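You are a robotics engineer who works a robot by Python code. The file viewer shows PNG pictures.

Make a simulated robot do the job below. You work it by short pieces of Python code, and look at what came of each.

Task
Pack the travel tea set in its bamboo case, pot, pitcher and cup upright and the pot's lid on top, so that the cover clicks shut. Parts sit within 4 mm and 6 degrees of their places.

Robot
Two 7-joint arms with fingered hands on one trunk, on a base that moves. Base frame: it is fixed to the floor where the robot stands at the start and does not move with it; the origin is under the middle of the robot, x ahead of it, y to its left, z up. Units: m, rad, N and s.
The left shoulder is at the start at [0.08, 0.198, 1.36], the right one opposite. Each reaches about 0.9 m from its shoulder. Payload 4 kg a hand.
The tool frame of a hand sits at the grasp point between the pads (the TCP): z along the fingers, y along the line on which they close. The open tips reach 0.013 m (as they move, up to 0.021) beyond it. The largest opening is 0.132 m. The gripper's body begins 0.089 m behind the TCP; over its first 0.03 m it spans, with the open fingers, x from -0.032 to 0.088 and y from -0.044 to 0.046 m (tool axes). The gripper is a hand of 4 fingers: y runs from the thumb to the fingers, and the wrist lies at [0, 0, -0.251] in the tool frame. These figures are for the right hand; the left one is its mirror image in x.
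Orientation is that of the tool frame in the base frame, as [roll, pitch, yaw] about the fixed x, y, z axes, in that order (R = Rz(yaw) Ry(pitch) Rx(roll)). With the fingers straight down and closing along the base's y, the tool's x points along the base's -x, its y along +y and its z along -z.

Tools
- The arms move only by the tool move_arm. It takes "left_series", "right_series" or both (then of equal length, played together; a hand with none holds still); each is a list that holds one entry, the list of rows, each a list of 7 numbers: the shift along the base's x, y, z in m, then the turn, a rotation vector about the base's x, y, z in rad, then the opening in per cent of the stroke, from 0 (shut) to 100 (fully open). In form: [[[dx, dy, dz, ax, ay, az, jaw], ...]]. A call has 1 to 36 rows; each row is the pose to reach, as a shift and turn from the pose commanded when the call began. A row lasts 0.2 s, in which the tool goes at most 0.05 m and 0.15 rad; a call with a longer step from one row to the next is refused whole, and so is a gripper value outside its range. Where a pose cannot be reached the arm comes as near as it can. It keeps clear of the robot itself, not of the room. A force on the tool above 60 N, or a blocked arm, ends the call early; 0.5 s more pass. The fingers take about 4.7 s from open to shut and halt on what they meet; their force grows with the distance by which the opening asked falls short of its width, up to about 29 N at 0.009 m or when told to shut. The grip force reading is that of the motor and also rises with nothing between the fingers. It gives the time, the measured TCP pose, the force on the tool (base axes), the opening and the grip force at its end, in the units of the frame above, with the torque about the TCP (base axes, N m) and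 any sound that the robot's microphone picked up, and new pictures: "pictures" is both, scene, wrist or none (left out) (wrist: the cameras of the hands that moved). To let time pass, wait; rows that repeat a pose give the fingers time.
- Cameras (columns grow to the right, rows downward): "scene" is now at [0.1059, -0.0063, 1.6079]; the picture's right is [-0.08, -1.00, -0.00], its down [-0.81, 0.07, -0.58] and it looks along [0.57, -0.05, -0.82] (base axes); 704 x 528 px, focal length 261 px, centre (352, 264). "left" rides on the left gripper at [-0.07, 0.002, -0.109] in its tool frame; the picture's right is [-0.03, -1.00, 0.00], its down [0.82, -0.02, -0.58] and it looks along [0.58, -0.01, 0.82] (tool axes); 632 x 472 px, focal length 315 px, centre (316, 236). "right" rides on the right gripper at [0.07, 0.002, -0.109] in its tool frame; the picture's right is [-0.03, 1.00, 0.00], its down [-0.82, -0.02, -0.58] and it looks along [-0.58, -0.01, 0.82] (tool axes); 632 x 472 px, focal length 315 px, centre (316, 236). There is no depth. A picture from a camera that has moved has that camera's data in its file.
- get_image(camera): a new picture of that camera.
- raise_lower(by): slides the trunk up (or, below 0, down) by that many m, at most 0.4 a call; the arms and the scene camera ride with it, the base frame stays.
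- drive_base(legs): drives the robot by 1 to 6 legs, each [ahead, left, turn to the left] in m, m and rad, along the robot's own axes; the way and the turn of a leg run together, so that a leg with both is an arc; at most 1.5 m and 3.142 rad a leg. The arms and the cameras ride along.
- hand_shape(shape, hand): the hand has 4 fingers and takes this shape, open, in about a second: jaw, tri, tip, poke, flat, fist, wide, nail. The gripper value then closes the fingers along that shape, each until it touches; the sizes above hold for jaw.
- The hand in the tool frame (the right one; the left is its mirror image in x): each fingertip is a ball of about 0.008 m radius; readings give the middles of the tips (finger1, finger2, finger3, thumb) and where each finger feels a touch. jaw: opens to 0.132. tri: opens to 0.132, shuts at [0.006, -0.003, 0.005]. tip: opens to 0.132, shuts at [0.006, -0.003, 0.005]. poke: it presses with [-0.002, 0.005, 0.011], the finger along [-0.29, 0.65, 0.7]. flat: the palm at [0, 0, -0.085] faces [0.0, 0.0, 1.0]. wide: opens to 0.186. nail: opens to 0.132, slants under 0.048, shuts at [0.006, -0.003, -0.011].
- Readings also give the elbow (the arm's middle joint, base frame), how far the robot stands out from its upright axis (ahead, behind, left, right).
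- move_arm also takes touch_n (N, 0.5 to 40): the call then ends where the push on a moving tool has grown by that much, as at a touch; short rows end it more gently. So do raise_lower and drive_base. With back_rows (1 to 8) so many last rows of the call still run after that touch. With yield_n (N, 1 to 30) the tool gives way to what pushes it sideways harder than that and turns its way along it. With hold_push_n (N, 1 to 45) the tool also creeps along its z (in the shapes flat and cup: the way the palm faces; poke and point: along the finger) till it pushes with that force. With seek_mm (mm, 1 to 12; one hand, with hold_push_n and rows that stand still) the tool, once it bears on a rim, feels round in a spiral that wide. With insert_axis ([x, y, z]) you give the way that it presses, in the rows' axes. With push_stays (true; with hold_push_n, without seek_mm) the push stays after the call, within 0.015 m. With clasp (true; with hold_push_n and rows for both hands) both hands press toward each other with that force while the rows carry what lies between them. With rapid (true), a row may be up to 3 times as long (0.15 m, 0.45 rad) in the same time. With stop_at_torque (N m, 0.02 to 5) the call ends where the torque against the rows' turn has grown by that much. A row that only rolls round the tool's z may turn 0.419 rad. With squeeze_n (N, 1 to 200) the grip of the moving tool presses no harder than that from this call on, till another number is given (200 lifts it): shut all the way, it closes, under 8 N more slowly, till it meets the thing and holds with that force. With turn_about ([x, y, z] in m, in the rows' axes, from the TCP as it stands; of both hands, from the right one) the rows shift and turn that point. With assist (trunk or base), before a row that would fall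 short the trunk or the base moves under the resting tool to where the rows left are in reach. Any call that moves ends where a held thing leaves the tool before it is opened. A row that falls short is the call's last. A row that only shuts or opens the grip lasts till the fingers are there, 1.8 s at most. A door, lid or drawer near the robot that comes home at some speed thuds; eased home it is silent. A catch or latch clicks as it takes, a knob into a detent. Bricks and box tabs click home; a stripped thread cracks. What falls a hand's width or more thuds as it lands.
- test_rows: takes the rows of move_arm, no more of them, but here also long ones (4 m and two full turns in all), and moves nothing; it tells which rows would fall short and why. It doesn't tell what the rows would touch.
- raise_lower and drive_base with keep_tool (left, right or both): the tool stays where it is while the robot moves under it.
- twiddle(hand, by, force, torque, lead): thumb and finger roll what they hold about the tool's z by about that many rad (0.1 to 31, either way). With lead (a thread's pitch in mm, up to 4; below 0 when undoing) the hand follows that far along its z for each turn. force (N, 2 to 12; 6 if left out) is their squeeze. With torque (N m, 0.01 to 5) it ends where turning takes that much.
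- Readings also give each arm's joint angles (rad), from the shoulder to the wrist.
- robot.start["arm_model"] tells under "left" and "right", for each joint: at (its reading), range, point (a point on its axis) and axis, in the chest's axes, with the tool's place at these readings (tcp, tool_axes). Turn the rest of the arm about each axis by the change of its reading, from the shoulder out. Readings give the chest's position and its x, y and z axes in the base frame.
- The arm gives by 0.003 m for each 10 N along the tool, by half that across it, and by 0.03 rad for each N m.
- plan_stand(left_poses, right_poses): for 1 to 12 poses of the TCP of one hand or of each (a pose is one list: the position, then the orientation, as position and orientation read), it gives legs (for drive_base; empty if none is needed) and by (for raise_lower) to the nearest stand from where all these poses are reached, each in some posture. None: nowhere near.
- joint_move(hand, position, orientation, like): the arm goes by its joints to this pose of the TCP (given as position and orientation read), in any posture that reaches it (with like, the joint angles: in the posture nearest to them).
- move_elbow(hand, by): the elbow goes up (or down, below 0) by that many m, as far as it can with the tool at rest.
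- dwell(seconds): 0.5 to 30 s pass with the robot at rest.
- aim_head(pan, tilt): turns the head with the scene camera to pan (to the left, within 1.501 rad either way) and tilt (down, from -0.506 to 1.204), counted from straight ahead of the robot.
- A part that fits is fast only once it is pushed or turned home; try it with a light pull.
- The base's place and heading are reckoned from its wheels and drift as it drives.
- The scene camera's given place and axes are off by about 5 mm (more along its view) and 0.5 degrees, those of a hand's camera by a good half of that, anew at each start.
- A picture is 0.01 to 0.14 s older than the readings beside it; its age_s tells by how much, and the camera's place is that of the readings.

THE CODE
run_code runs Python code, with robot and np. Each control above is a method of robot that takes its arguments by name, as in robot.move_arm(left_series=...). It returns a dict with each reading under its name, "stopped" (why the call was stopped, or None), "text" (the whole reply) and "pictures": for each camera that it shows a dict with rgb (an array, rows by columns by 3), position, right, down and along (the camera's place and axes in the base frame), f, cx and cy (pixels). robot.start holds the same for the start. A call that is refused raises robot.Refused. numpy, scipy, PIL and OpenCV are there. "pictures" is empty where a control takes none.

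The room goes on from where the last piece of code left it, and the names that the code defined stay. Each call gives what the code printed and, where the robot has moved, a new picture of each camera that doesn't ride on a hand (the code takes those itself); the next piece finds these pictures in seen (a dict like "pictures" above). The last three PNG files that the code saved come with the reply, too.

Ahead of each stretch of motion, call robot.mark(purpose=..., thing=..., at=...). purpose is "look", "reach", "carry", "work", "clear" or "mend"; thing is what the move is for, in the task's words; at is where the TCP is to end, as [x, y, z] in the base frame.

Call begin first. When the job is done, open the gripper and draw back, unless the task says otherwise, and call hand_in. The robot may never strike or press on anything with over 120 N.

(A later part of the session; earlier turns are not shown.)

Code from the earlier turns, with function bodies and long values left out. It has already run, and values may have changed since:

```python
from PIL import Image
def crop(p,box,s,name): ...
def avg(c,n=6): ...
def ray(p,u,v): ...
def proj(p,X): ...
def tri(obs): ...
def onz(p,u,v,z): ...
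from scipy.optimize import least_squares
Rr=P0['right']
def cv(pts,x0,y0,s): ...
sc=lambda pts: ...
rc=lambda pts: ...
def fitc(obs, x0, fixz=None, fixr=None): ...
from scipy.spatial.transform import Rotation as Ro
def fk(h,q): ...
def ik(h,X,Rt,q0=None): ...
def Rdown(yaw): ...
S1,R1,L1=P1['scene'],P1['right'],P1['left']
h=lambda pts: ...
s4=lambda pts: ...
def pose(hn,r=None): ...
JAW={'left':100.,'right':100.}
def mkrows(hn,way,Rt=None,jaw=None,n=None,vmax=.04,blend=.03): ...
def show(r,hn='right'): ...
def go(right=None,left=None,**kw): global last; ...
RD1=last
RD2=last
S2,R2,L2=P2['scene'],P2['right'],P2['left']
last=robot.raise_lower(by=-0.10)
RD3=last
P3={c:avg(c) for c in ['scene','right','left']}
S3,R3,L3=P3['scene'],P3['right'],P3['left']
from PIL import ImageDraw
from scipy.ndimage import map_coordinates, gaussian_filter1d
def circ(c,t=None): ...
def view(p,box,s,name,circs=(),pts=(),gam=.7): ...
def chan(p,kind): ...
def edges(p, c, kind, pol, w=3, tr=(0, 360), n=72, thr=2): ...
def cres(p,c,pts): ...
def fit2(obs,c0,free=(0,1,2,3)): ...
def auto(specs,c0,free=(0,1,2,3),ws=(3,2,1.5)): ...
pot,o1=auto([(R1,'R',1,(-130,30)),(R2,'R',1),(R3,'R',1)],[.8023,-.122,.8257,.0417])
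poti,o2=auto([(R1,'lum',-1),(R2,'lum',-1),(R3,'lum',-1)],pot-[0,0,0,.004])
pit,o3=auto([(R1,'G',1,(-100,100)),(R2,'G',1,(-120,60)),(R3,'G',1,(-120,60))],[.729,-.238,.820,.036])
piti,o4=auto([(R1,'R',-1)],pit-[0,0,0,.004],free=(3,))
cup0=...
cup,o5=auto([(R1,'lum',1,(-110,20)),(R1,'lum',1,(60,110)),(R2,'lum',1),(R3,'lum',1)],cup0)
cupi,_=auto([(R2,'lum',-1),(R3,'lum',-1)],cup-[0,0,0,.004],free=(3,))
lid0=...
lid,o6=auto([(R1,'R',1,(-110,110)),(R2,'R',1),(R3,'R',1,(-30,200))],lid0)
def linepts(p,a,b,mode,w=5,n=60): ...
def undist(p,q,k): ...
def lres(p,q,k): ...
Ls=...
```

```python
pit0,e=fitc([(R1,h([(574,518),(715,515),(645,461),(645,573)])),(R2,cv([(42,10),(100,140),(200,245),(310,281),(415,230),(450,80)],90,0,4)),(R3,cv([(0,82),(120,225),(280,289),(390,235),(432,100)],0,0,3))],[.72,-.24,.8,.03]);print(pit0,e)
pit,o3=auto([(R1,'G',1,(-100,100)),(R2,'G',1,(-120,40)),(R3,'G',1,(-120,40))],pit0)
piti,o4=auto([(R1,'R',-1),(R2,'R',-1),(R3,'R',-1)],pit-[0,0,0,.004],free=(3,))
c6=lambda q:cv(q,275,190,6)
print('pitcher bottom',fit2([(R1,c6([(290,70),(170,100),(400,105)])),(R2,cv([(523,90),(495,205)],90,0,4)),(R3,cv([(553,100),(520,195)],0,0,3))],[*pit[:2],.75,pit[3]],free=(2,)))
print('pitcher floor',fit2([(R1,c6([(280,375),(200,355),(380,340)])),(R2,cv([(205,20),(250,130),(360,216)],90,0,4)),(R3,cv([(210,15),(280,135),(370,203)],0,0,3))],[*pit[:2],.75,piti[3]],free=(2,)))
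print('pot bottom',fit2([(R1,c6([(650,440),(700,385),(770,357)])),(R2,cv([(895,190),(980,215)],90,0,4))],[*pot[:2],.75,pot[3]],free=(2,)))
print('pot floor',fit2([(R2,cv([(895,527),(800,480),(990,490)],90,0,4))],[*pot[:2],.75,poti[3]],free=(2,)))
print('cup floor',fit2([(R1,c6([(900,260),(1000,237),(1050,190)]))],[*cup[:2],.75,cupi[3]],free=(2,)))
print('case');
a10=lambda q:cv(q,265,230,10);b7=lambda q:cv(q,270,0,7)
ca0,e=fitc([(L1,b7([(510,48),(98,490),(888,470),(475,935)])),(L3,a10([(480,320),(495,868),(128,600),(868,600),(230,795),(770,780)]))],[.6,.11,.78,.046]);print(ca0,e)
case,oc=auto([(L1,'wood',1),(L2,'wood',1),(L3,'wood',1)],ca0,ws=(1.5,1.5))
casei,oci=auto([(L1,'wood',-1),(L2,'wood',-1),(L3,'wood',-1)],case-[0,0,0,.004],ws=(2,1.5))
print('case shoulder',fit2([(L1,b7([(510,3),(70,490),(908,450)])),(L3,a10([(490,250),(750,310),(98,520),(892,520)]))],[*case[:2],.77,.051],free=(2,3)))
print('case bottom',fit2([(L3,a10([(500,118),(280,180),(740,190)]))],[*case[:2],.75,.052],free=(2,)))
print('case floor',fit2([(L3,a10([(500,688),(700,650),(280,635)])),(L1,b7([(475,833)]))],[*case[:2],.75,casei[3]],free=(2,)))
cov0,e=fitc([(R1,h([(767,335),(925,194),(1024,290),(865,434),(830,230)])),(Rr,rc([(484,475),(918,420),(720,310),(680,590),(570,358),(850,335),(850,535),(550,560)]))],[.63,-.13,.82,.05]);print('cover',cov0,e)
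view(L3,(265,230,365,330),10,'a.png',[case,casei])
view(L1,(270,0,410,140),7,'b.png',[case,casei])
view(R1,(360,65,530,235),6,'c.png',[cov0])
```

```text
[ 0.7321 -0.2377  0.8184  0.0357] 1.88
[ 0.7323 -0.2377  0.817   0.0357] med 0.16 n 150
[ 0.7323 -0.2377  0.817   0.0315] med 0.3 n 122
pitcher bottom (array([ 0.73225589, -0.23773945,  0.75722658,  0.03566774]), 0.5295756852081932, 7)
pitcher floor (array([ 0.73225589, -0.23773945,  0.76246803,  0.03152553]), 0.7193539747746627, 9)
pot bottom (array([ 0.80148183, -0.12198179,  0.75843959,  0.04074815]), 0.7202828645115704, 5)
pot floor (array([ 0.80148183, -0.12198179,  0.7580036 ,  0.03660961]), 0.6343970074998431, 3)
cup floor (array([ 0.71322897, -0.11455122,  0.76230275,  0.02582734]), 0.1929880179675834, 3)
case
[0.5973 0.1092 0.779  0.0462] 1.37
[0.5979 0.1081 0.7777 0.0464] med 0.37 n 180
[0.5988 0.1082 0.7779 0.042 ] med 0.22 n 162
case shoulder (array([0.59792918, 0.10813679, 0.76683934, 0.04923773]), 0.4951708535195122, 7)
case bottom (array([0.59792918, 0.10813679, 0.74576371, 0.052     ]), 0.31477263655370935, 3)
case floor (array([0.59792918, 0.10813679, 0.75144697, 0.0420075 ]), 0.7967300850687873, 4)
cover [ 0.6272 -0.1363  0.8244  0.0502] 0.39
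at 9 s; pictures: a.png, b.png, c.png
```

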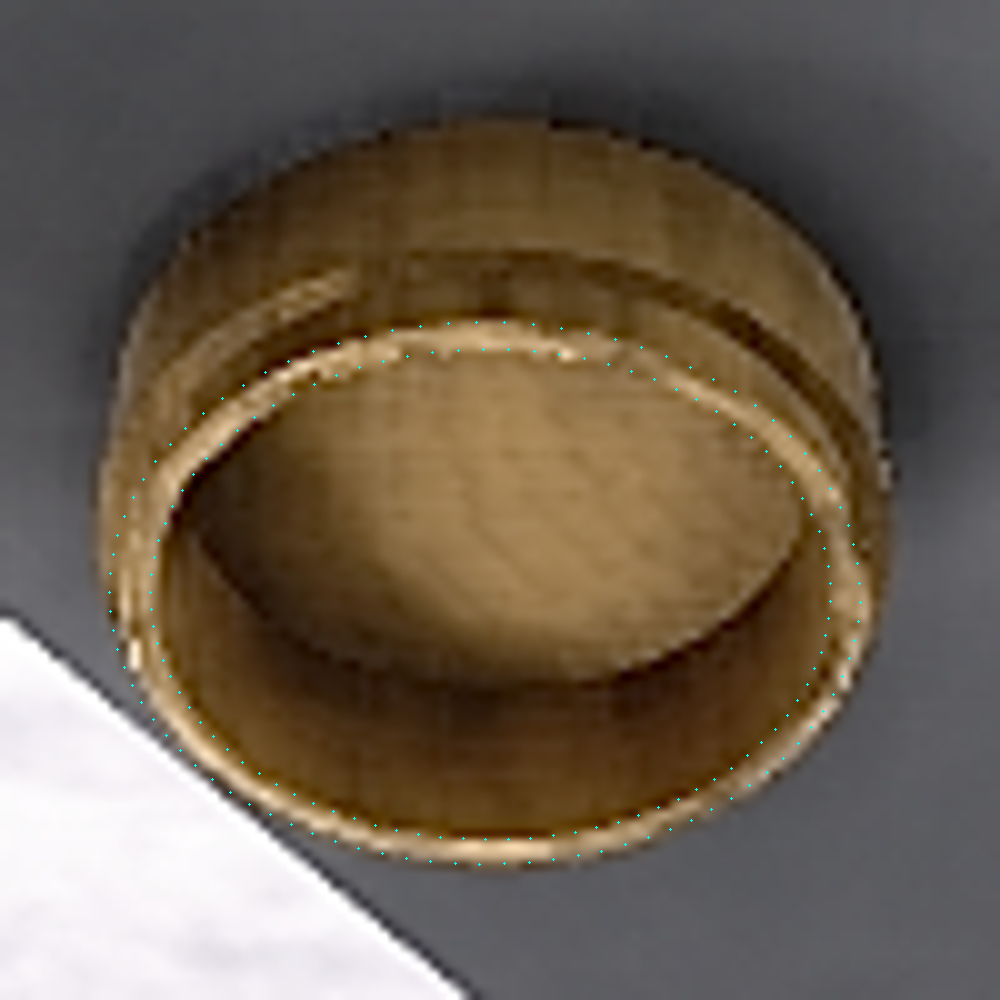

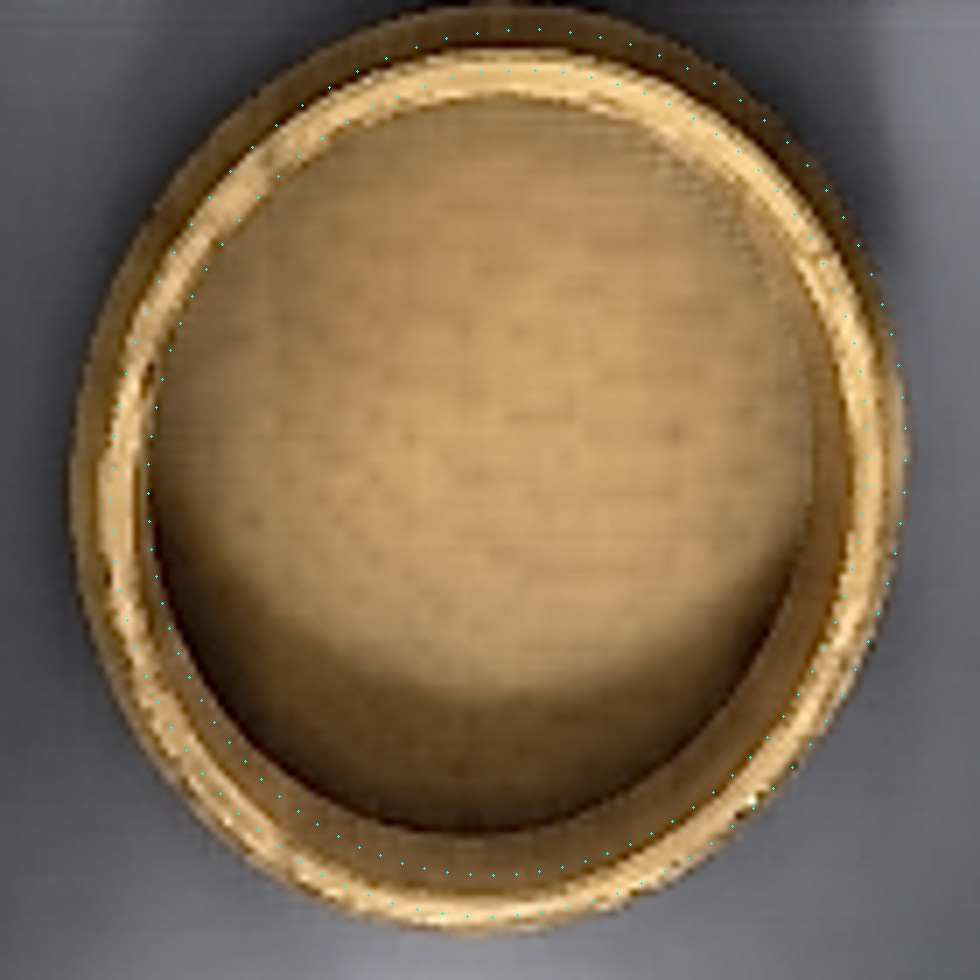

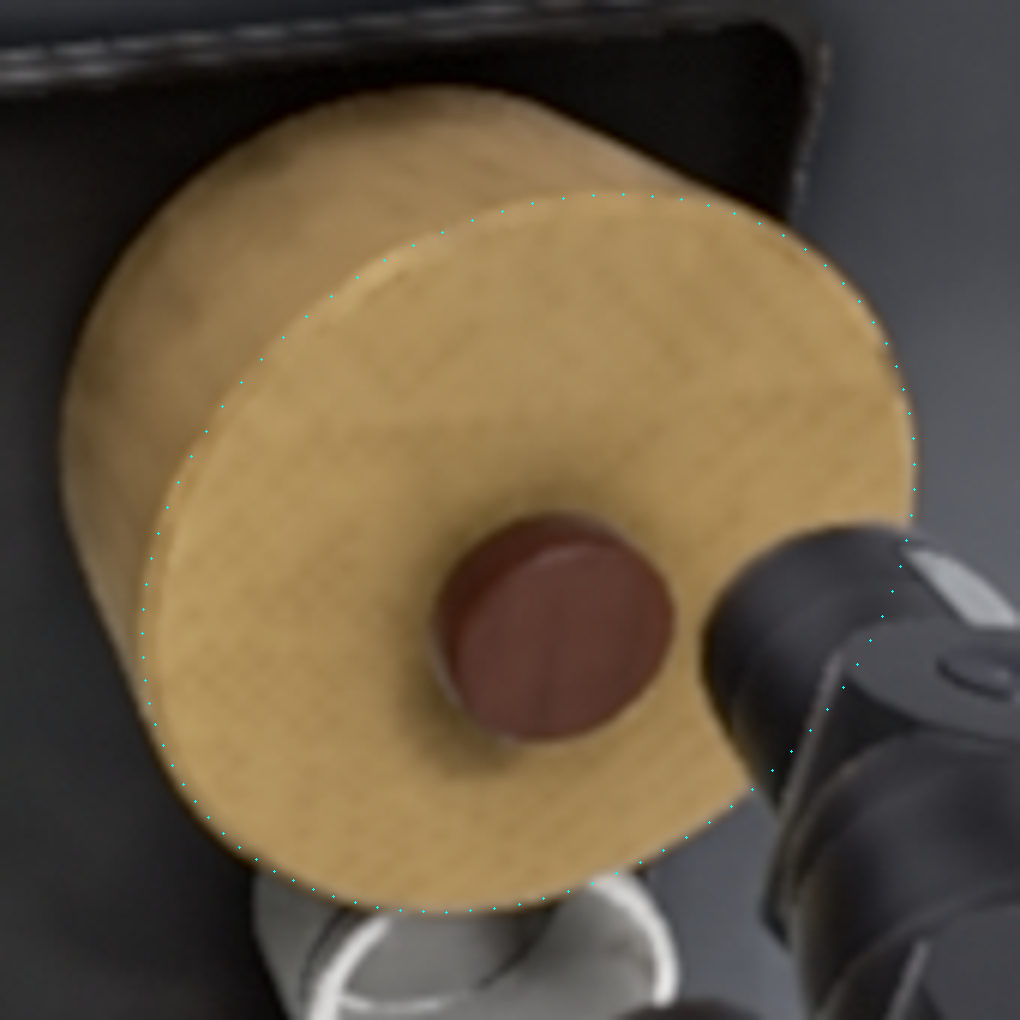

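```python
robot.mark(purpose='reach',thing='pot',at=[.8015,-.1218,.815])
go(mkrows('right',[[.8015,-.1218,.815]],Rdown(0),jaw=73,n=6)); RD4=last
R4=avg('right')
c,_=auto([(R4,'R',1)],pot,free=(0,1))
view(R4,(0,0,632,472),2,'r.png',[pot,poti])
print(last['right_fingertips'])
```

```text
stopped None t 10.1 pos [0.8035, -0.1215, 0.8137] ori [-3.141, 0.0, 3.14] F [-0.4, 0.4, 0.0] M [-0.01, -0.03, -0.03] w 0.0956 g 0.0
   right joints allow a turn about the tool's z of [2.094, -4.014]
[ 0.8009 -0.1217  0.8291  0.0407] med 0.37 n 63
[[0.0178, 0.0558, 0.005], [-0.0179, 0.0559, 0.0047], [-0.0179, -0.0562, 0.0045], [0.0181, -0.0565, 0.0054]]
at 10 s; pictures: scene, r.png
```

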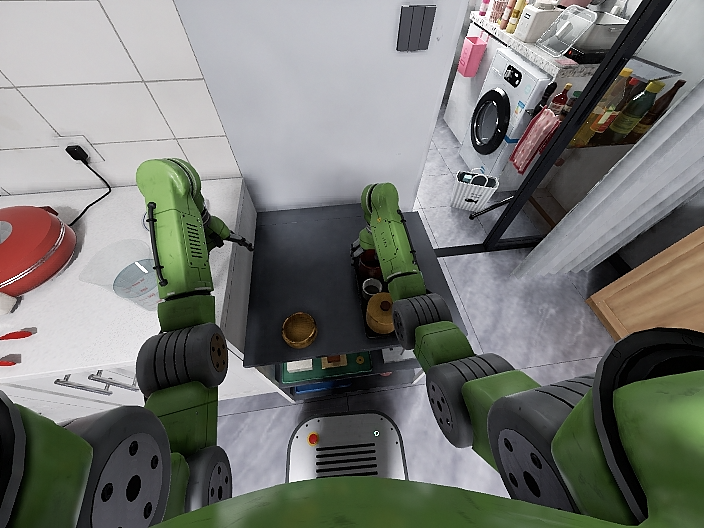

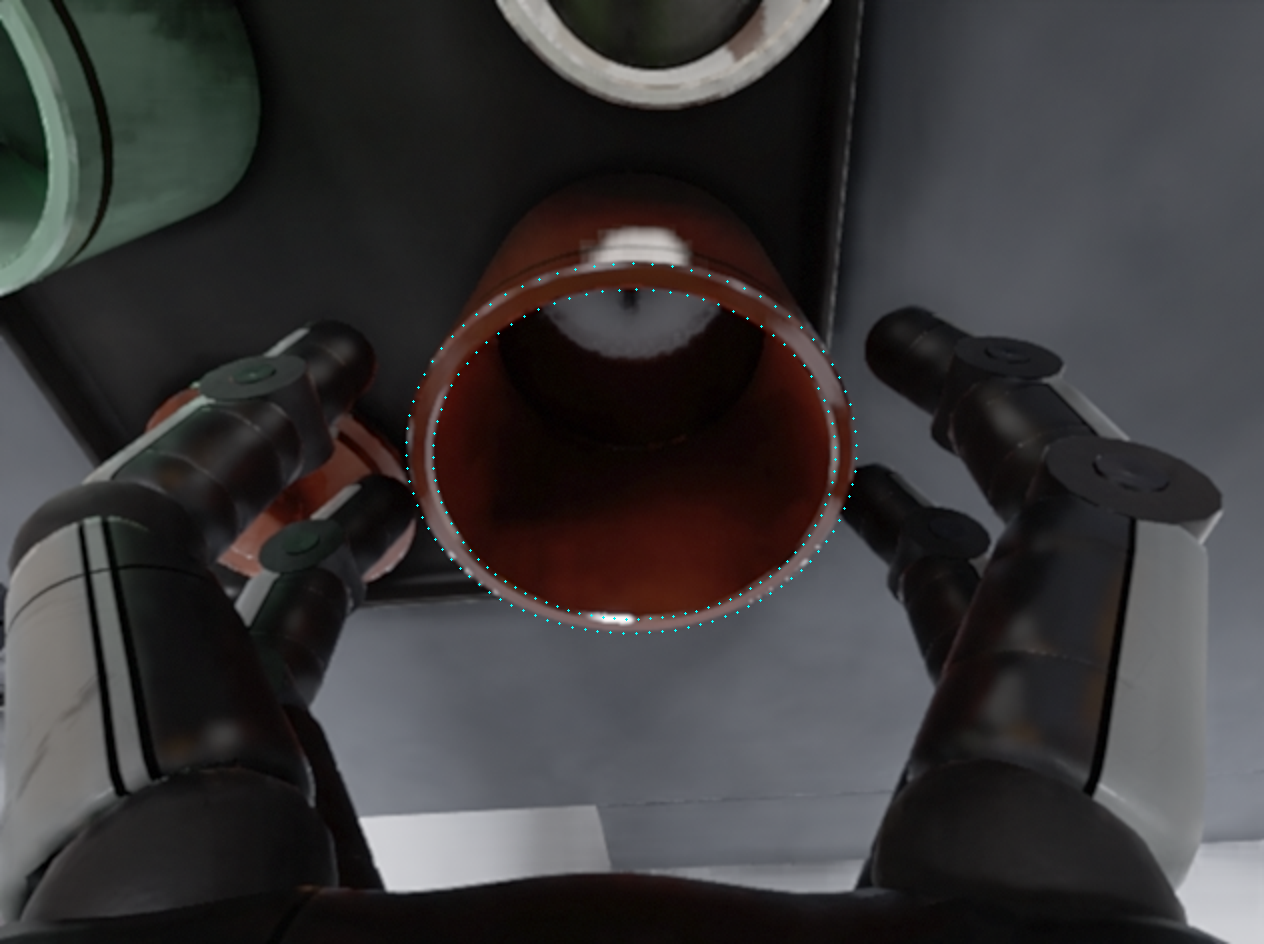

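```python
def tips(r,hn='right'):
    p,R=pose(hn,r);return p+np.array(r[hn+'_fingertips'])@R.T
def sphere_outline(p,X,rad):
    d=X-p['position'];D=np.linalg.norm(d);d/=D;a=np.cross(d,[0,0,1.]);a/=np.linalg.norm(a);b=np.cross(d,a)
    t=np.linspace(0,2*np.pi,50);return proj(p,X+rad*(np.outer(np.cos(t),a)+np.outer(np.sin(t),b)))
for nm,p,rd,hn in [('a.png',R3,RD3,'right'),('b.png',R4,RD4,'right'),('c.png',L3,RD3,'left')]:
    q=np.concatenate([sphere_outline(p,X,.008) for X in tips(rd,hn)])
    view(p,(100,135,530,285),3,nm,pts=q,gam=.5)
    print(proj(p,tips(rd,hn)))
```

```text
[[483.33858087 168.41788244]
 [460.35967054 243.34089823]
 [180.20415659 249.17017755]
 [156.56404589 178.28238043]]
[[458.76935563 176.4908543 ]
 [440.79719781 249.37187395]
 [195.86392825 254.65734552]
 [173.51370268 182.18738471]]
[[123.61993658 167.32049864]
 [149.08781564 244.40224122]
 [475.7430684  250.29445223]
 [504.13040424 179.02241884]]
at 10 s; pictures: a.png, b.png, c.png
```

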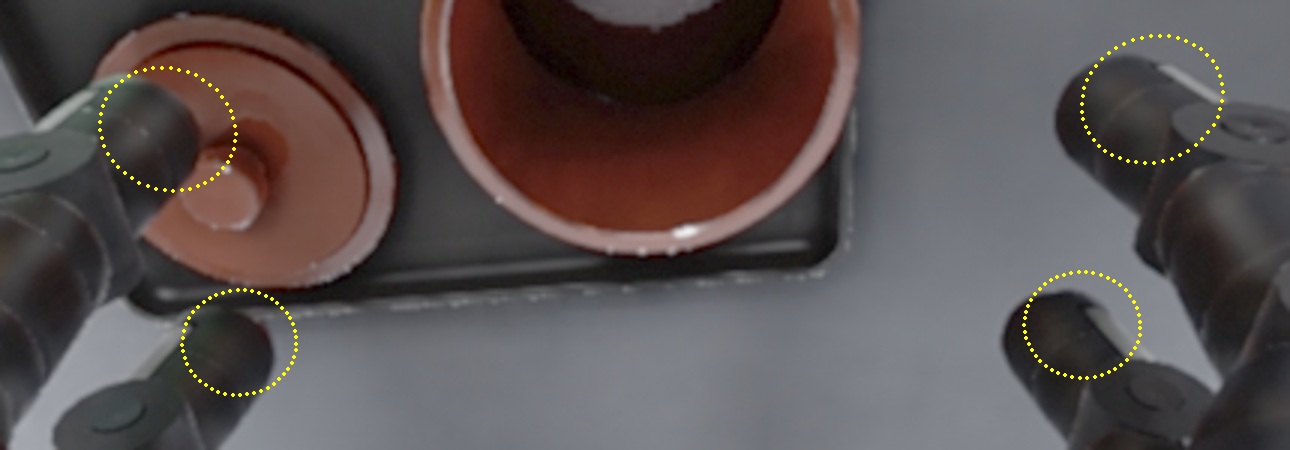

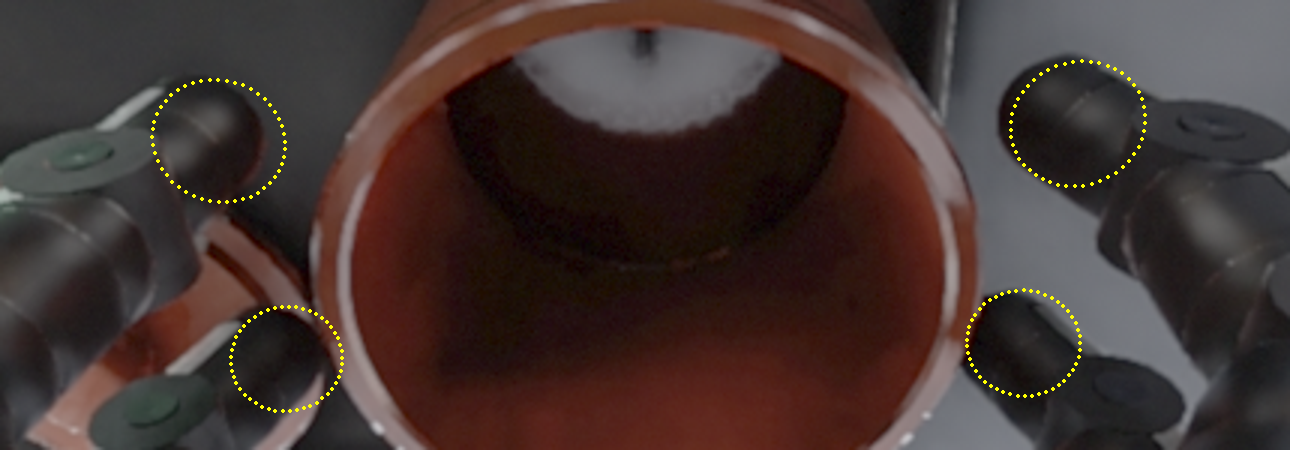

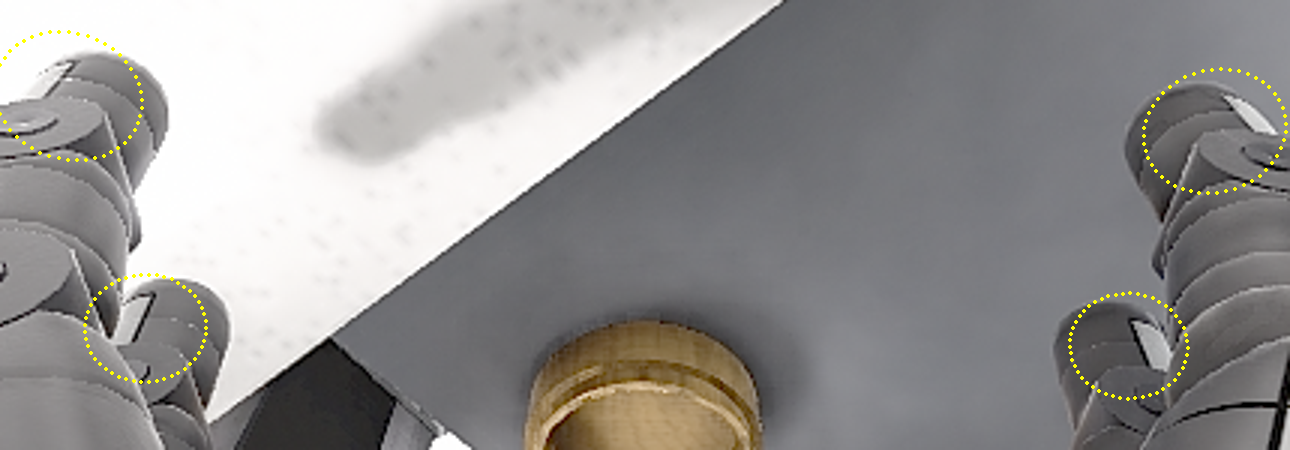

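```python
def avg(c,n=5):
    global last
    rs=[robot.get_image(camera=c) for i in range(n)]
    p=dict(rs[-1]['pictures'][c]); p['rgb']=np.mean([np.asarray(q['pictures'][c]['rgb'],float) for q in rs],0)
    p['all']=np.array([q['pictures'][c]['position'] for q in rs])
    if 'right_position' in rs[-1]:
        p['rd']={k:v for k,v in rs[-1].items() if k!='pictures'};last=p['rd']
    else: print(rs[-1].keys())
    return p
R4b=avg('right');print(R4b['all'],R4['position']);show(last)
for p,rd,hn in [(R1,RD1,'right'),(R2,RD2,'right'),(R3,RD3,'right'),(R4,RD4,'right'),(R4b,last,'right'),(L1,RD1,'left'),(L2,RD2,'left'),(L3,RD3,'left')]:
    t,R=pose(hn,rd);print(np.round(R.T@(p['position']-t),4),np.round(R.T@p['along'],4),np.round(R.T@p['right'],4))
```

```text
dict_keys(['stopped', 'text', 'taken', 'pictures'])
[[ 0.7323 -0.1199  0.9227]
 [ 0.7323 -0.1199  0.9227]
 [ 0.7323 -0.1199  0.9227]
 [ 0.7323 -0.1199  0.9227]
 [ 0.7323 -0.1199  0.9227]] [ 0.7323 -0.1199  0.9227]
stopped None t 10.1 pos [0.8035, -0.1215, 0.8137] ori [-3.141, 0.0, 3.14] F [-0.4, 0.4, 0.0] M [-0.01, -0.03, -0.03] w 0.0956 g 0.0
   right joints allow a turn about the tool's z of [2.094, -4.014]
[ 0.0692  0.0024 -0.1077] [-0.5755 -0.0131  0.8177] [-0.0252  0.9997 -0.0018]
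[ 0.0704  0.0025 -0.1097] [-0.5762 -0.0146  0.8171] [-0.0282  0.9997 -0.002 ]
[ 0.0688  0.0002 -0.11  ] [-0.5756 -0.0133  0.8177] [-0.0251  0.9997 -0.0014]
[ 0.0712  0.0014 -0.109 ] [-0.5762 -0.0151  0.8171] [-0.026   0.9997  0.0002]
[ 0.0712  0.0014 -0.109 ] [-0.5762 -0.0151  0.8171] [-0.026   0.9997  0.0002]
[-0.0689  0.0014 -0.1098] [ 0.5757 -0.0158  0.8176] [-0.0258 -0.9997 -0.0012]
[-0.07    0.0021 -0.1091] [ 0.5777 -0.016   0.8161] [-0.0264 -0.9997 -0.001 ]
[-0.0687  0.0018 -0.1086] [ 0.5776 -0.0164  0.8162] [-0.0264 -0.9997 -0.0013]
at 10 s; pictures: none, as the robot has not moved
```

```python
CMD={'right':[np.array([.8033,-.1218,.8139]),Rdown(0)],'left':[np.array([.7192,.2812,.95]),pose('left')[1]]}
mpose=pose
def pose(hn,r=None):
    return (CMD[hn][0].copy(),CMD[hn][1].copy()) if r is None else mpose(hn,r)
MOUNT=np.array([.071,.004,-.109])
al=np.array([-.5759,-.014,.8174]);al/=np.linalg.norm(al);ri=np.array([-.0261,.9997,-.0013]);ri-=al*(ri@al);ri/=np.linalg.norm(ri)
MR=np.stack([ri,np.cross(al,ri),al],1)
def rcam(n=5):
    p=avg0('right',n);t=CMD['right'][0];R=mpose('right',last)[1]
    p['given']=p['position'];p['position']=t+R@MOUNT;A=R@MR
    p['right'],p['down'],p['along']=A[:,0],A[:,1],A[:,2];p['tcp']=t.copy();p['R']=R;return p
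def avg0(c,n=5):
    ps=[robot.get_image(camera=c)['pictures'][c] for i in range(n)]
    p=dict(ps[-1]); p['rgb']=np.mean([np.asarray(q['rgb'],float) for q in ps],0); return p
avg=avg0
def go(right,**kw):
    global last
    last=robot.move_arm(right_series=[right],**kw);JAW['right']=right[-1][6]
    if last['stopped'] is None:
        CMD['right'][0]=CMD['right'][0]+right[-1][:3];CMD['right'][1]=Ro.from_rotvec(right[-1][3:6]).as_matrix()@CMD['right'][1]
    else:
        CMD['right'][0]=np.array(last['right_position'])
    show(last);print('  cmd',np.round(CMD['right'][0],4),'| tail:',last['text'].splitlines()[-1]);return last
robot.mark(purpose='reach',thing='pot',at=[.8009,-.1198,.814])
d=[-.0024,.002,0,0,0,0]
go([d+[68],d+[0],d+[0],d+[0]],squeeze_n=14)
print(last['text'])
R5=rcam()
view(R5,(0,0,632,472),2,'r.png',[pot+[-.0006,.002,0,0]])
```

```text
stopped None t 12.6 pos [0.7996, -0.1198, 0.8141] ori [-3.141, 0.0, -3.141] F [0.1, -0.3, 0.5] M [-0.02, -0.02, 0.03] w 0.0666 g 14.2
   left_mean force [-0.28, -0.41, 0.04]
   right_mean force [-0.08, 0.59, -0.03]
   right_touch [[0.0157, 0.0352, 0.0053], [-0.0169, 0.0366, 0.0045], [-0.0156, -0.0377, 0.0042], [0.0175, -0.0366, 0.0056]]
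   right joints allow a turn about the tool's z of [2.094, -4.014]
  cmd [ 0.8009 -0.1198  0.8139] | tail: head pan, tilt: [-0.08, 0.955]
clock: 12.6
left_position: [0.7196, 0.2809, 0.95]
left_orientation: [3.14, 0.007, -2.194]
left_ft_force: [0.4, -1.0, 0.1]
left_mean force: [-0.28, -0.41, 0.04]
left_moment: [0.0, -0.02, 0.02]
left_width: 0.1318
left_grasp_force: 0.1
left_shape: jaw
left_fingertips: [[-0.0186, 0.0739, 0.0049], [0.0179, 0.0742, 0.0045], [0.0179, -0.0736, 0.005], [-0.0173, -0.0737, 0.0054]]
left_joint angles: [0.188, -0.115, 1.478, 0.696, 1.869, 2.829, -2.08]
left_elbow: [0.4352, 0.2286, 1.0937]
right_position: [0.7996, -0.1198, 0.8141]
right_orientation: [-3.141, 0.0, -3.141]
right_ft_force: [0.1, -0.3, 0.5]
right_mean force: [-0.08, 0.59, -0.03]
right_moment: [-0.02, -0.02, 0.03]
right_width: 0.0666
right_grasp_force: 14.2
right_shape: jaw
right_fingertips: [[0.0185, 0.0398, 0.0051], [-0.0178, 0.0403, 0.0053], [-0.0182, -0.0422, 0.0049], [0.019, -0.0415, 0.0048]]
right_touch: [[0.0157, 0.0352, 0.0053], [-0.0169, 0.0366, 0.0045], [-0.0156, -0.0377, 0.0042], [0.0175, -0.0366, 0.0056]]
right_joint angles: [-0.152, 0.405, 0.438, 1.004, 2.274, 2.339, 0.857]
right_elbow: [0.4996, -0.1654, 1.021]
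right joints allow a turn about the tool's z of: [2.094, -4.014]
trunk travel left (down, up): [-0.665, 0.175]
robot x, y, heading: [0.2035, -0.0047, 0.001]
stands out: [0.656, 0.275, 0.365, 0.275]
chest position: [0.2069, -0.0006, 1.2571]
chest axes: [[1.0, -0.0002, -0.0029], [0.0002, 1.0, -0.0004], [0.0029, 0.0004, 1.0]]
head pan, tilt: [-0.08, 0.955]
at 13 s; pictures: scene, r.png
```

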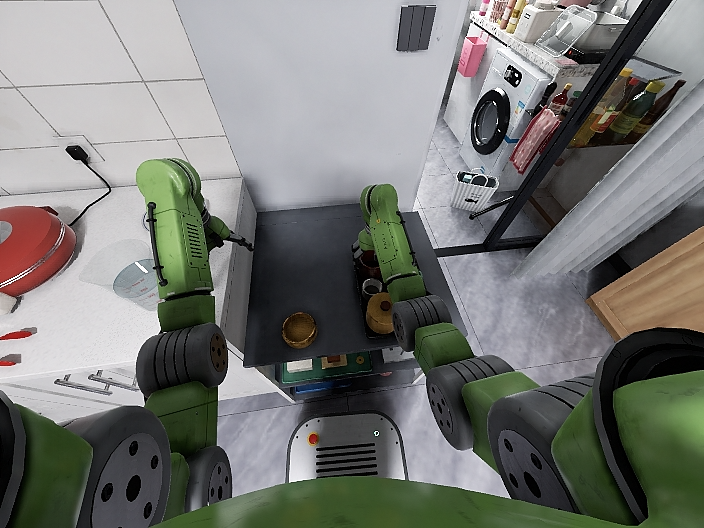

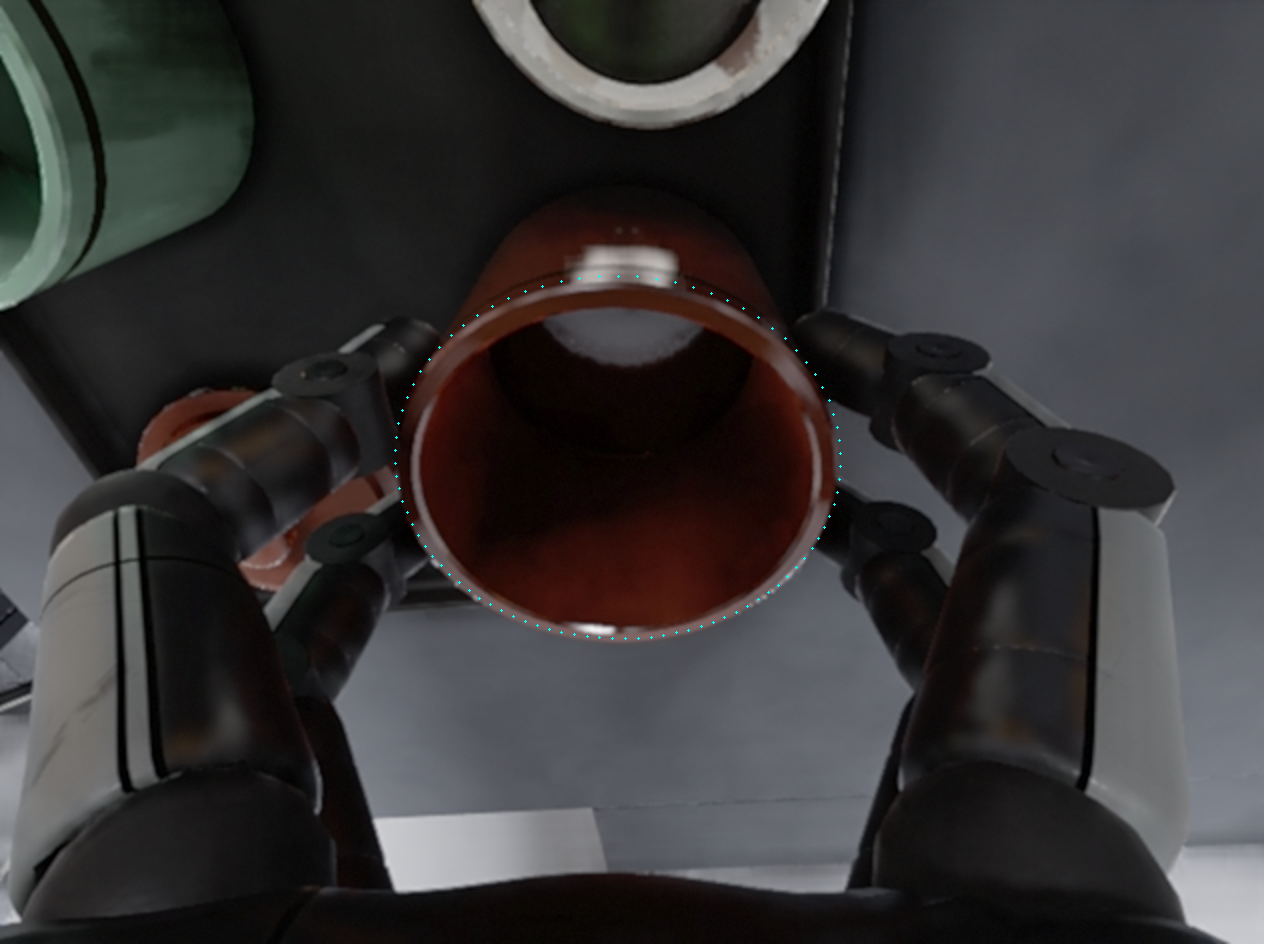

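```python
p5,_=auto([(R5,'R',1)],pot+[0,.002,0,0],free=(0,1,2));print(p5[:3]-CMD['right'][0])
rr=mkrows('right',[[.8009,-.1198,.878],[.74,.0,.878],[.5985,.109,.858]],Rdown(0),vmax=.035,blend=.04)
print(len(rr),robot.test_rows(right_series=[rr])['text'])
robot.mark(purpose='carry',thing='pot',at=[.5985,.109,.858])
go(rr)
R6=rcam();L6=avg('left')
p6,_=auto([(R6,'R',1)],p5+np.r_[R6['tcp']-R5['tcp'],0],free=(0,1,2));print(p6[:3]-CMD['right'][0])
view(R6,(160,20,460,340),4,'r.png',[p6,case,casei])
view(L6,(230,210,400,420),5,'l.png',[p6,p6-[0,0,.072,0],case,casei])
```

```text
[ 0.8015 -0.1203  0.8293  0.0407] med 0.16 n 54
[ 0.00061484 -0.00051449  0.01541991]
16 every row is in reach
right fingertips at the last pose, as now bent (base frame): [[0.579, 0.149, 0.854], [0.615, 0.15, 0.854], [0.615, 0.066, 0.854], [0.578, 0.067, 0.854]]
stopped None t 16.3 pos [0.5965, 0.1094, 0.8599] ori [-3.141, 0.0, 3.14] F [0.1, -0.3, -2.0] M [-0.03, 0.02, -0.02] w 0.0666 g 13.5
   right_touch [[0.0159, 0.0353, 0.0053], [-0.0174, 0.0373, 0.0048], [-0.0153, -0.0381, 0.0043], [0.0167, -0.0364, 0.0058]]
   right joints allow a turn about the tool's z of [1.92, -4.538]
  cmd [0.5985 0.109  0.858 ] | tail: head pan, tilt: [-0.08, 0.955]
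[0.5993 0.1085 0.8732 0.0407] med 0.21 n 58
[ 0.00084737 -0.00054155  0.0151525 ]
at 16 s; pictures: scene, r.png, l.png
```

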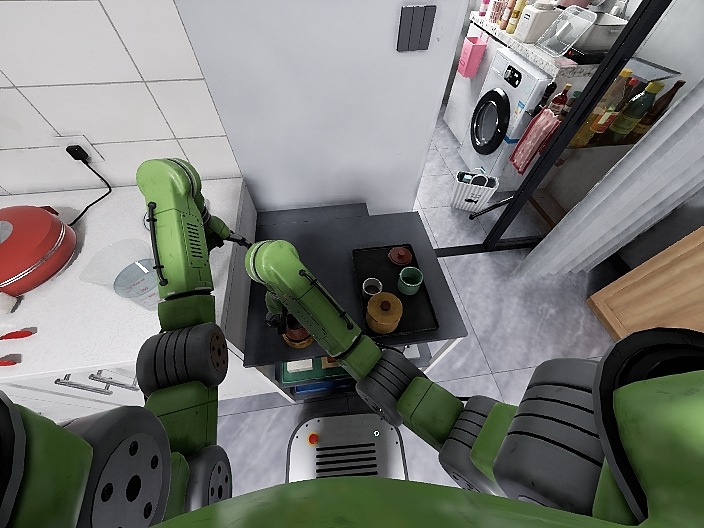

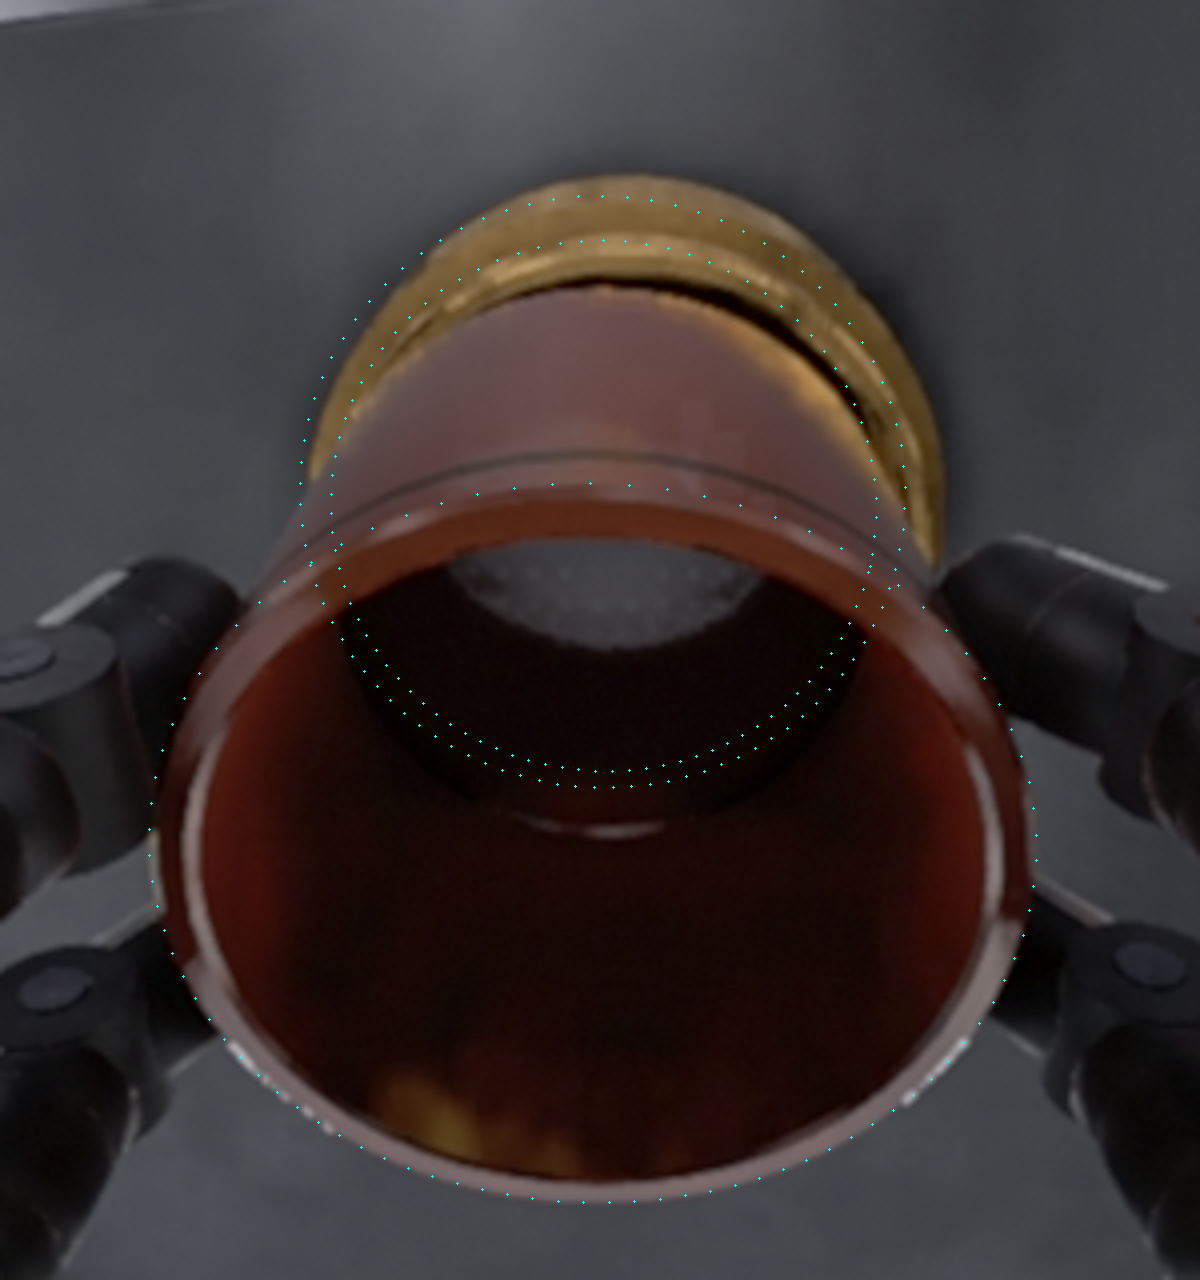

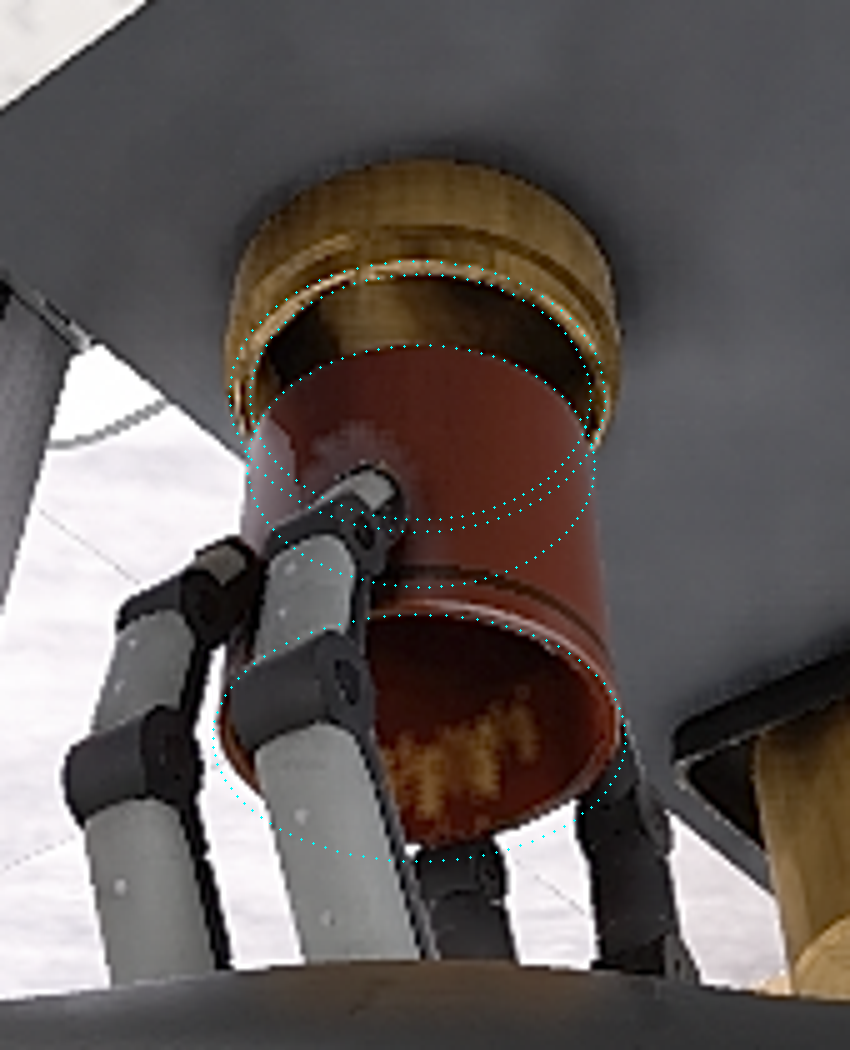

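```python
for z in (.778,.783):
    print('z',z)
    sh,os_=auto([(R6,'wood',1,(85,260))],[.6025,.112,z-.010,.0502],free=(0,1,3))
    ci,oi=auto([(R6,'R',-1,(125,190))],[sh[0],sh[1],z,.042],free=(3,))
    cn,on=auto([(R6,'R',1,(110,240))],[sh[0],sh[1],z,.046],free=(3,),ws=(1.5,1))
pb,ob=auto([(R6,'R',1,(130,185))],p6-[0,0,.072,0],free=(0,),ws=(2,1.5))
print('left');pl,_=auto([(L6,'red',1,(0,110))],p6-[0,0,.072,0],free=(2,))
view(R6,(220,50,410,190),7,'r.png',[sh,ci,cn,p6-[0,0,.072,0]],pts=os_[0][1])
view(L6,(230,210,400,420),5,'l.png',[sh,cn,ci])
```

```text
z 0.778
[0.6048 0.1117 0.768  0.0518] med 0.17 n 52
[0.6048 0.1117 0.778  0.0436] med 0.5 n 72
[0.6048 0.1117 0.778  0.0461] med 0.18 n 11
z 0.783
[0.603  0.1117 0.773  0.0505] med 0.18 n 53
[0.603  0.1117 0.783  0.0427] med 0.49 n 71
[0.603  0.1117 0.783  0.0464] med 0.14 n 39
[0.5991 0.1085 0.8012 0.0407] med 0.2 n 72
left
[0.5993 0.1085 0.8011 0.0407] med 0.1 n 50
at 16 s; pictures: r.png, l.png
```

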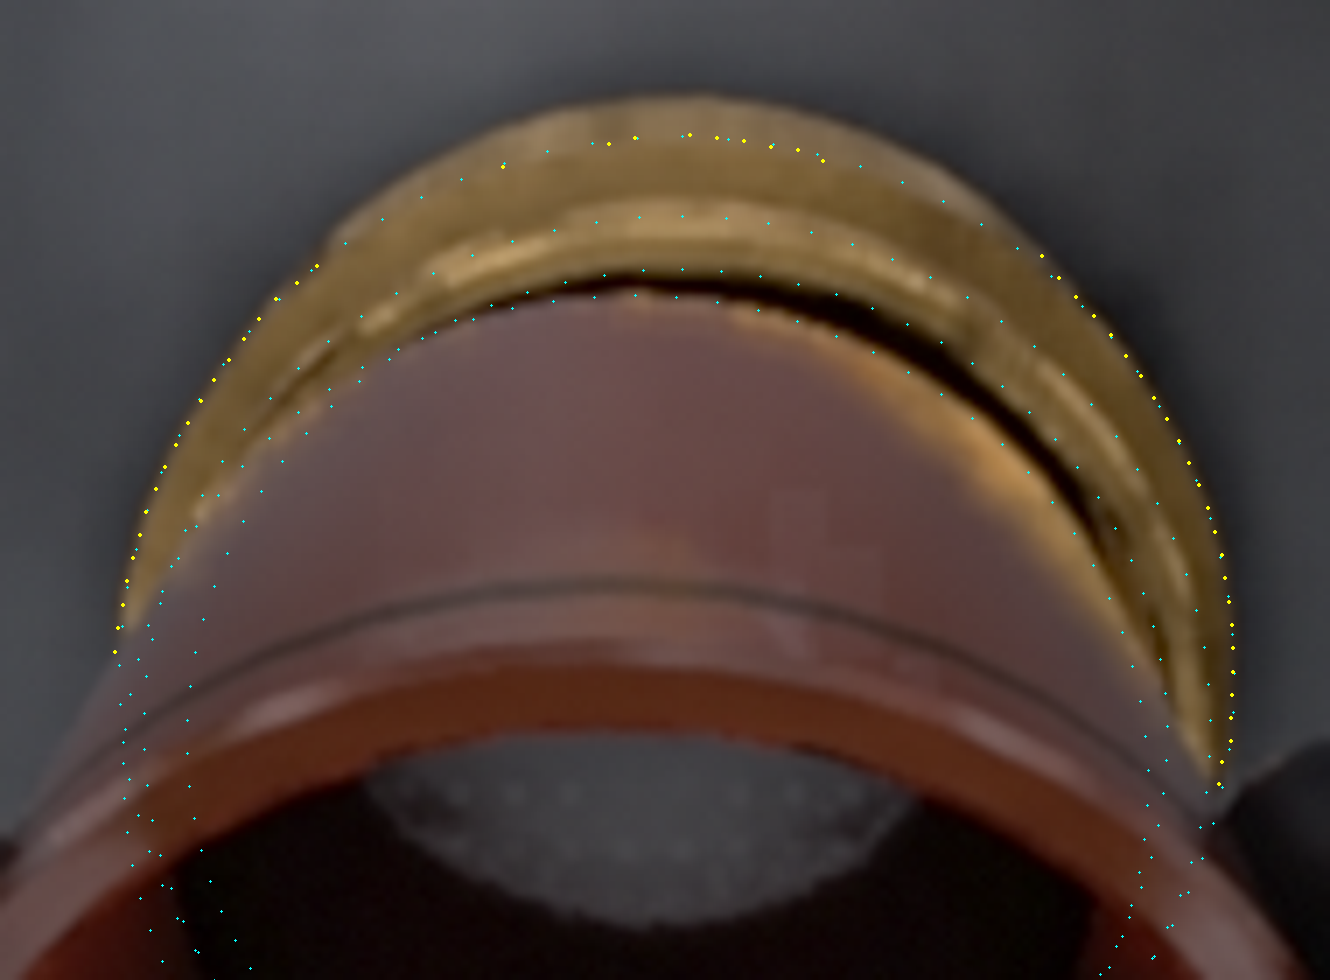

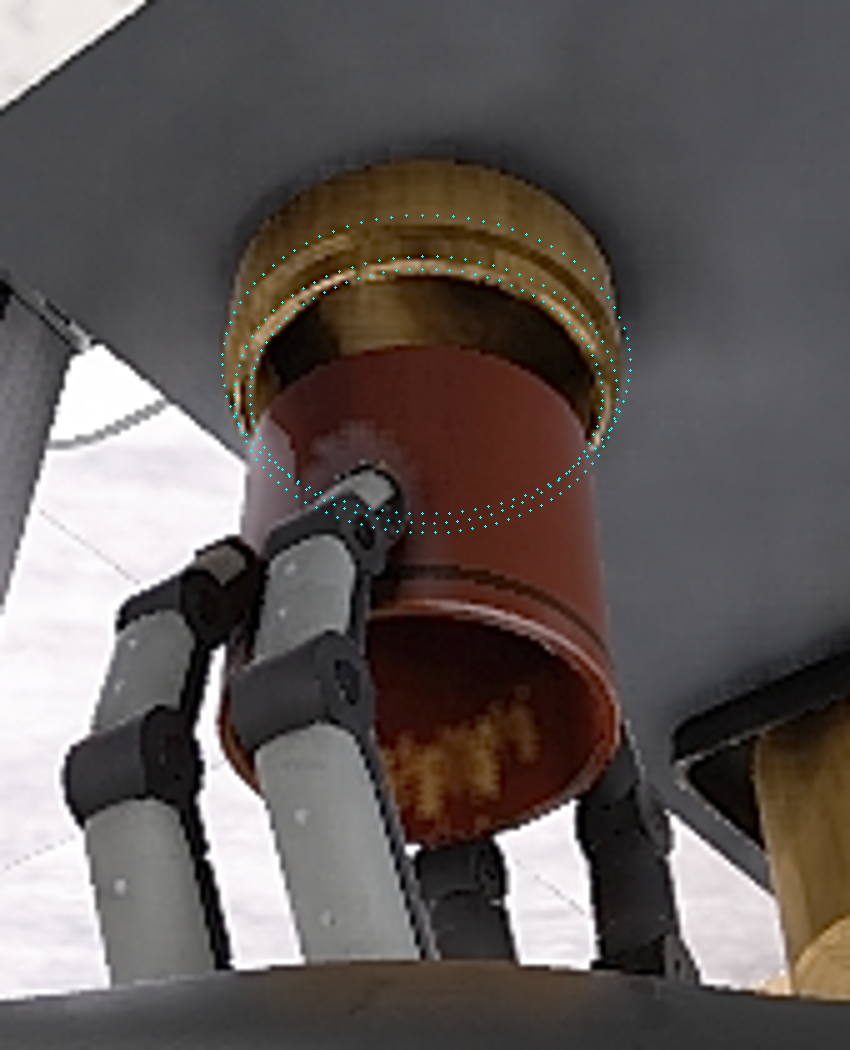

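```python
def sil(p,c,zs,w=.004):
    # lateral offset (to the picture's right) and radius of an upright cylinder from its two silhouette edges
    a=np.asarray(p['rgb'],float);v=np.array(c[:2])-p['position'][:2];D=np.linalg.norm(v);v/=D
    l=np.array([-v[1],v[0]]);l*=np.sign(l@p['right'][:2]);out=[]
    s=np.arange(-w,w,.00005)
    for z in zs:
        e=[]
        for sg in(-1,1):
            r=c[3]+s;ca=r/D
            XY=np.array(c[:2])+np.outer(-r*ca,v)+np.outer(sg*r*np.sqrt(1-ca**2),l)
            prof=0
            for dz in(-.001,0,.001):
                q=proj(p,np.c_[XY,np.full(len(s),z+dz)])
                prof=prof+np.stack([map_coordinates(a[...,k],[q[:,1]-.5,q[:,0]-.5],order=1) for k in range(3)],1)
            g=gaussian_filter1d(prof,8,axis=0,order=1);gm=g.mean(1,keepdims=True)
            g=np.sqrt((gm**2).sum(1)+6*((g-gm)**2).sum(1));e.append(r[np.argmax(g)])
        out.append([z,(e[1]-e[0])/2*1000,(e[1]+e[0])/2*1000])
    print('lat dir',np.round(l,3));print(np.round(out,3));return np.array(out)
_=sil(L6,[.6025,.1117,0,.050],[.757,.762,.767,.772])
_=sil(L6,p6,[.808,.815,.83,.85,.86,.87])
_=sil(R6,[.6025,.1117,0,.050],[.757,.762,.767,.772])
_=sil(R6,p6,[.808,.815,.83,.85,.86])
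```

```text
lat dir [ 0.824 -0.567]
[[ 0.757 -0.55  49.55 ]
 [ 0.762 -0.475 49.175]
 [ 0.767 -0.2   49.55 ]
 [ 0.772 -0.6   49.3  ]]
lat dir [ 0.822 -0.569]
[[ 0.808 -0.825 39.973]
 [ 0.815 -0.375 39.873]
 [ 0.83   0.3   39.048]
 [ 0.85   0.05  39.748]
 [ 0.86  -1.875 41.123]
 [ 0.87  -2.425 41.373]]
lat dir [0.02 1.  ]
[[ 0.757  0.05  50.05 ]
 [ 0.762  0.075 50.175]
 [ 0.767  0.075 50.175]
 [ 0.772  0.125 50.175]]
lat dir [0.066 0.998]
[[ 0.808 -2.3   41.748]
 [ 0.815 -0.6   40.298]
 [ 0.83   0.325 41.123]
 [ 0.85  -0.025 39.073]
 [ 0.86   0.05  40.148]]
at 16 s; pictures: none, as the robot has not moved
```

```python
def lower(dx,dy,dz,first=.012,step=.004,fine=.008,**kw):
    j=JAW['right'];rows=[[dx*.5,dy*.5,-first*.25,0,0,0,j],[dx,dy,-first*.6,0,0,0,j],[dx,dy,-first,0,0,0,j]]
    z=first
    while z<dz-1e-6:
        z=min(dz,z+(step if z<dz-fine-1e-6 else .002));rows.append([dx,dy,-z,0,0,0,j])
    return go([[float(x) for x in r] for r in rows],**kw)
robot.mark(purpose='carry',thing='pot',at=[.6017,.1122,.814])
lower(.0032,.0032,.050,fine=.012,touch_n=3.5)
R7=rcam();L7=avg('left')
view(R7,(160,20,460,340),3,'r.png')
view(L7,(230,210,400,420),5,'l.png')
```

```text
stopped stopped in row 13 (right hand): the force on the tool changed by as much as was asked; the commanded pose now lies on the row's line, as far along as the tool got t 19.3 pos [0.5997, 0.1134, 0.8167] ori [-3.141, 0.0, -3.141] F [0.9, -0.4, -0.3] M [0.06, 0.04, 0.0] w 0.0669 g 14.2
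   right_touch [[0.0159, 0.0344, 0.0048], [-0.0168, 0.0371, 0.0046], [-0.016, -0.0383, 0.005], [0.0173, -0.0371, 0.0046]]
   right joints allow a turn about the tool's z of [1.92, -4.712]
   stopped in row 13 (right hand) the force on the tool changed by as much as was asked; the commanded pose now lies on the row's line, as far along as the tool got
  cmd [0.5997 0.1134 0.8167] | tail: stopped in row 13 (right hand): the force on the tool changed by as much as was asked; the commanded pose now lies on the row's line, as far along as the tool got
at 19 s; pictures: scene, r.png, l.png
```

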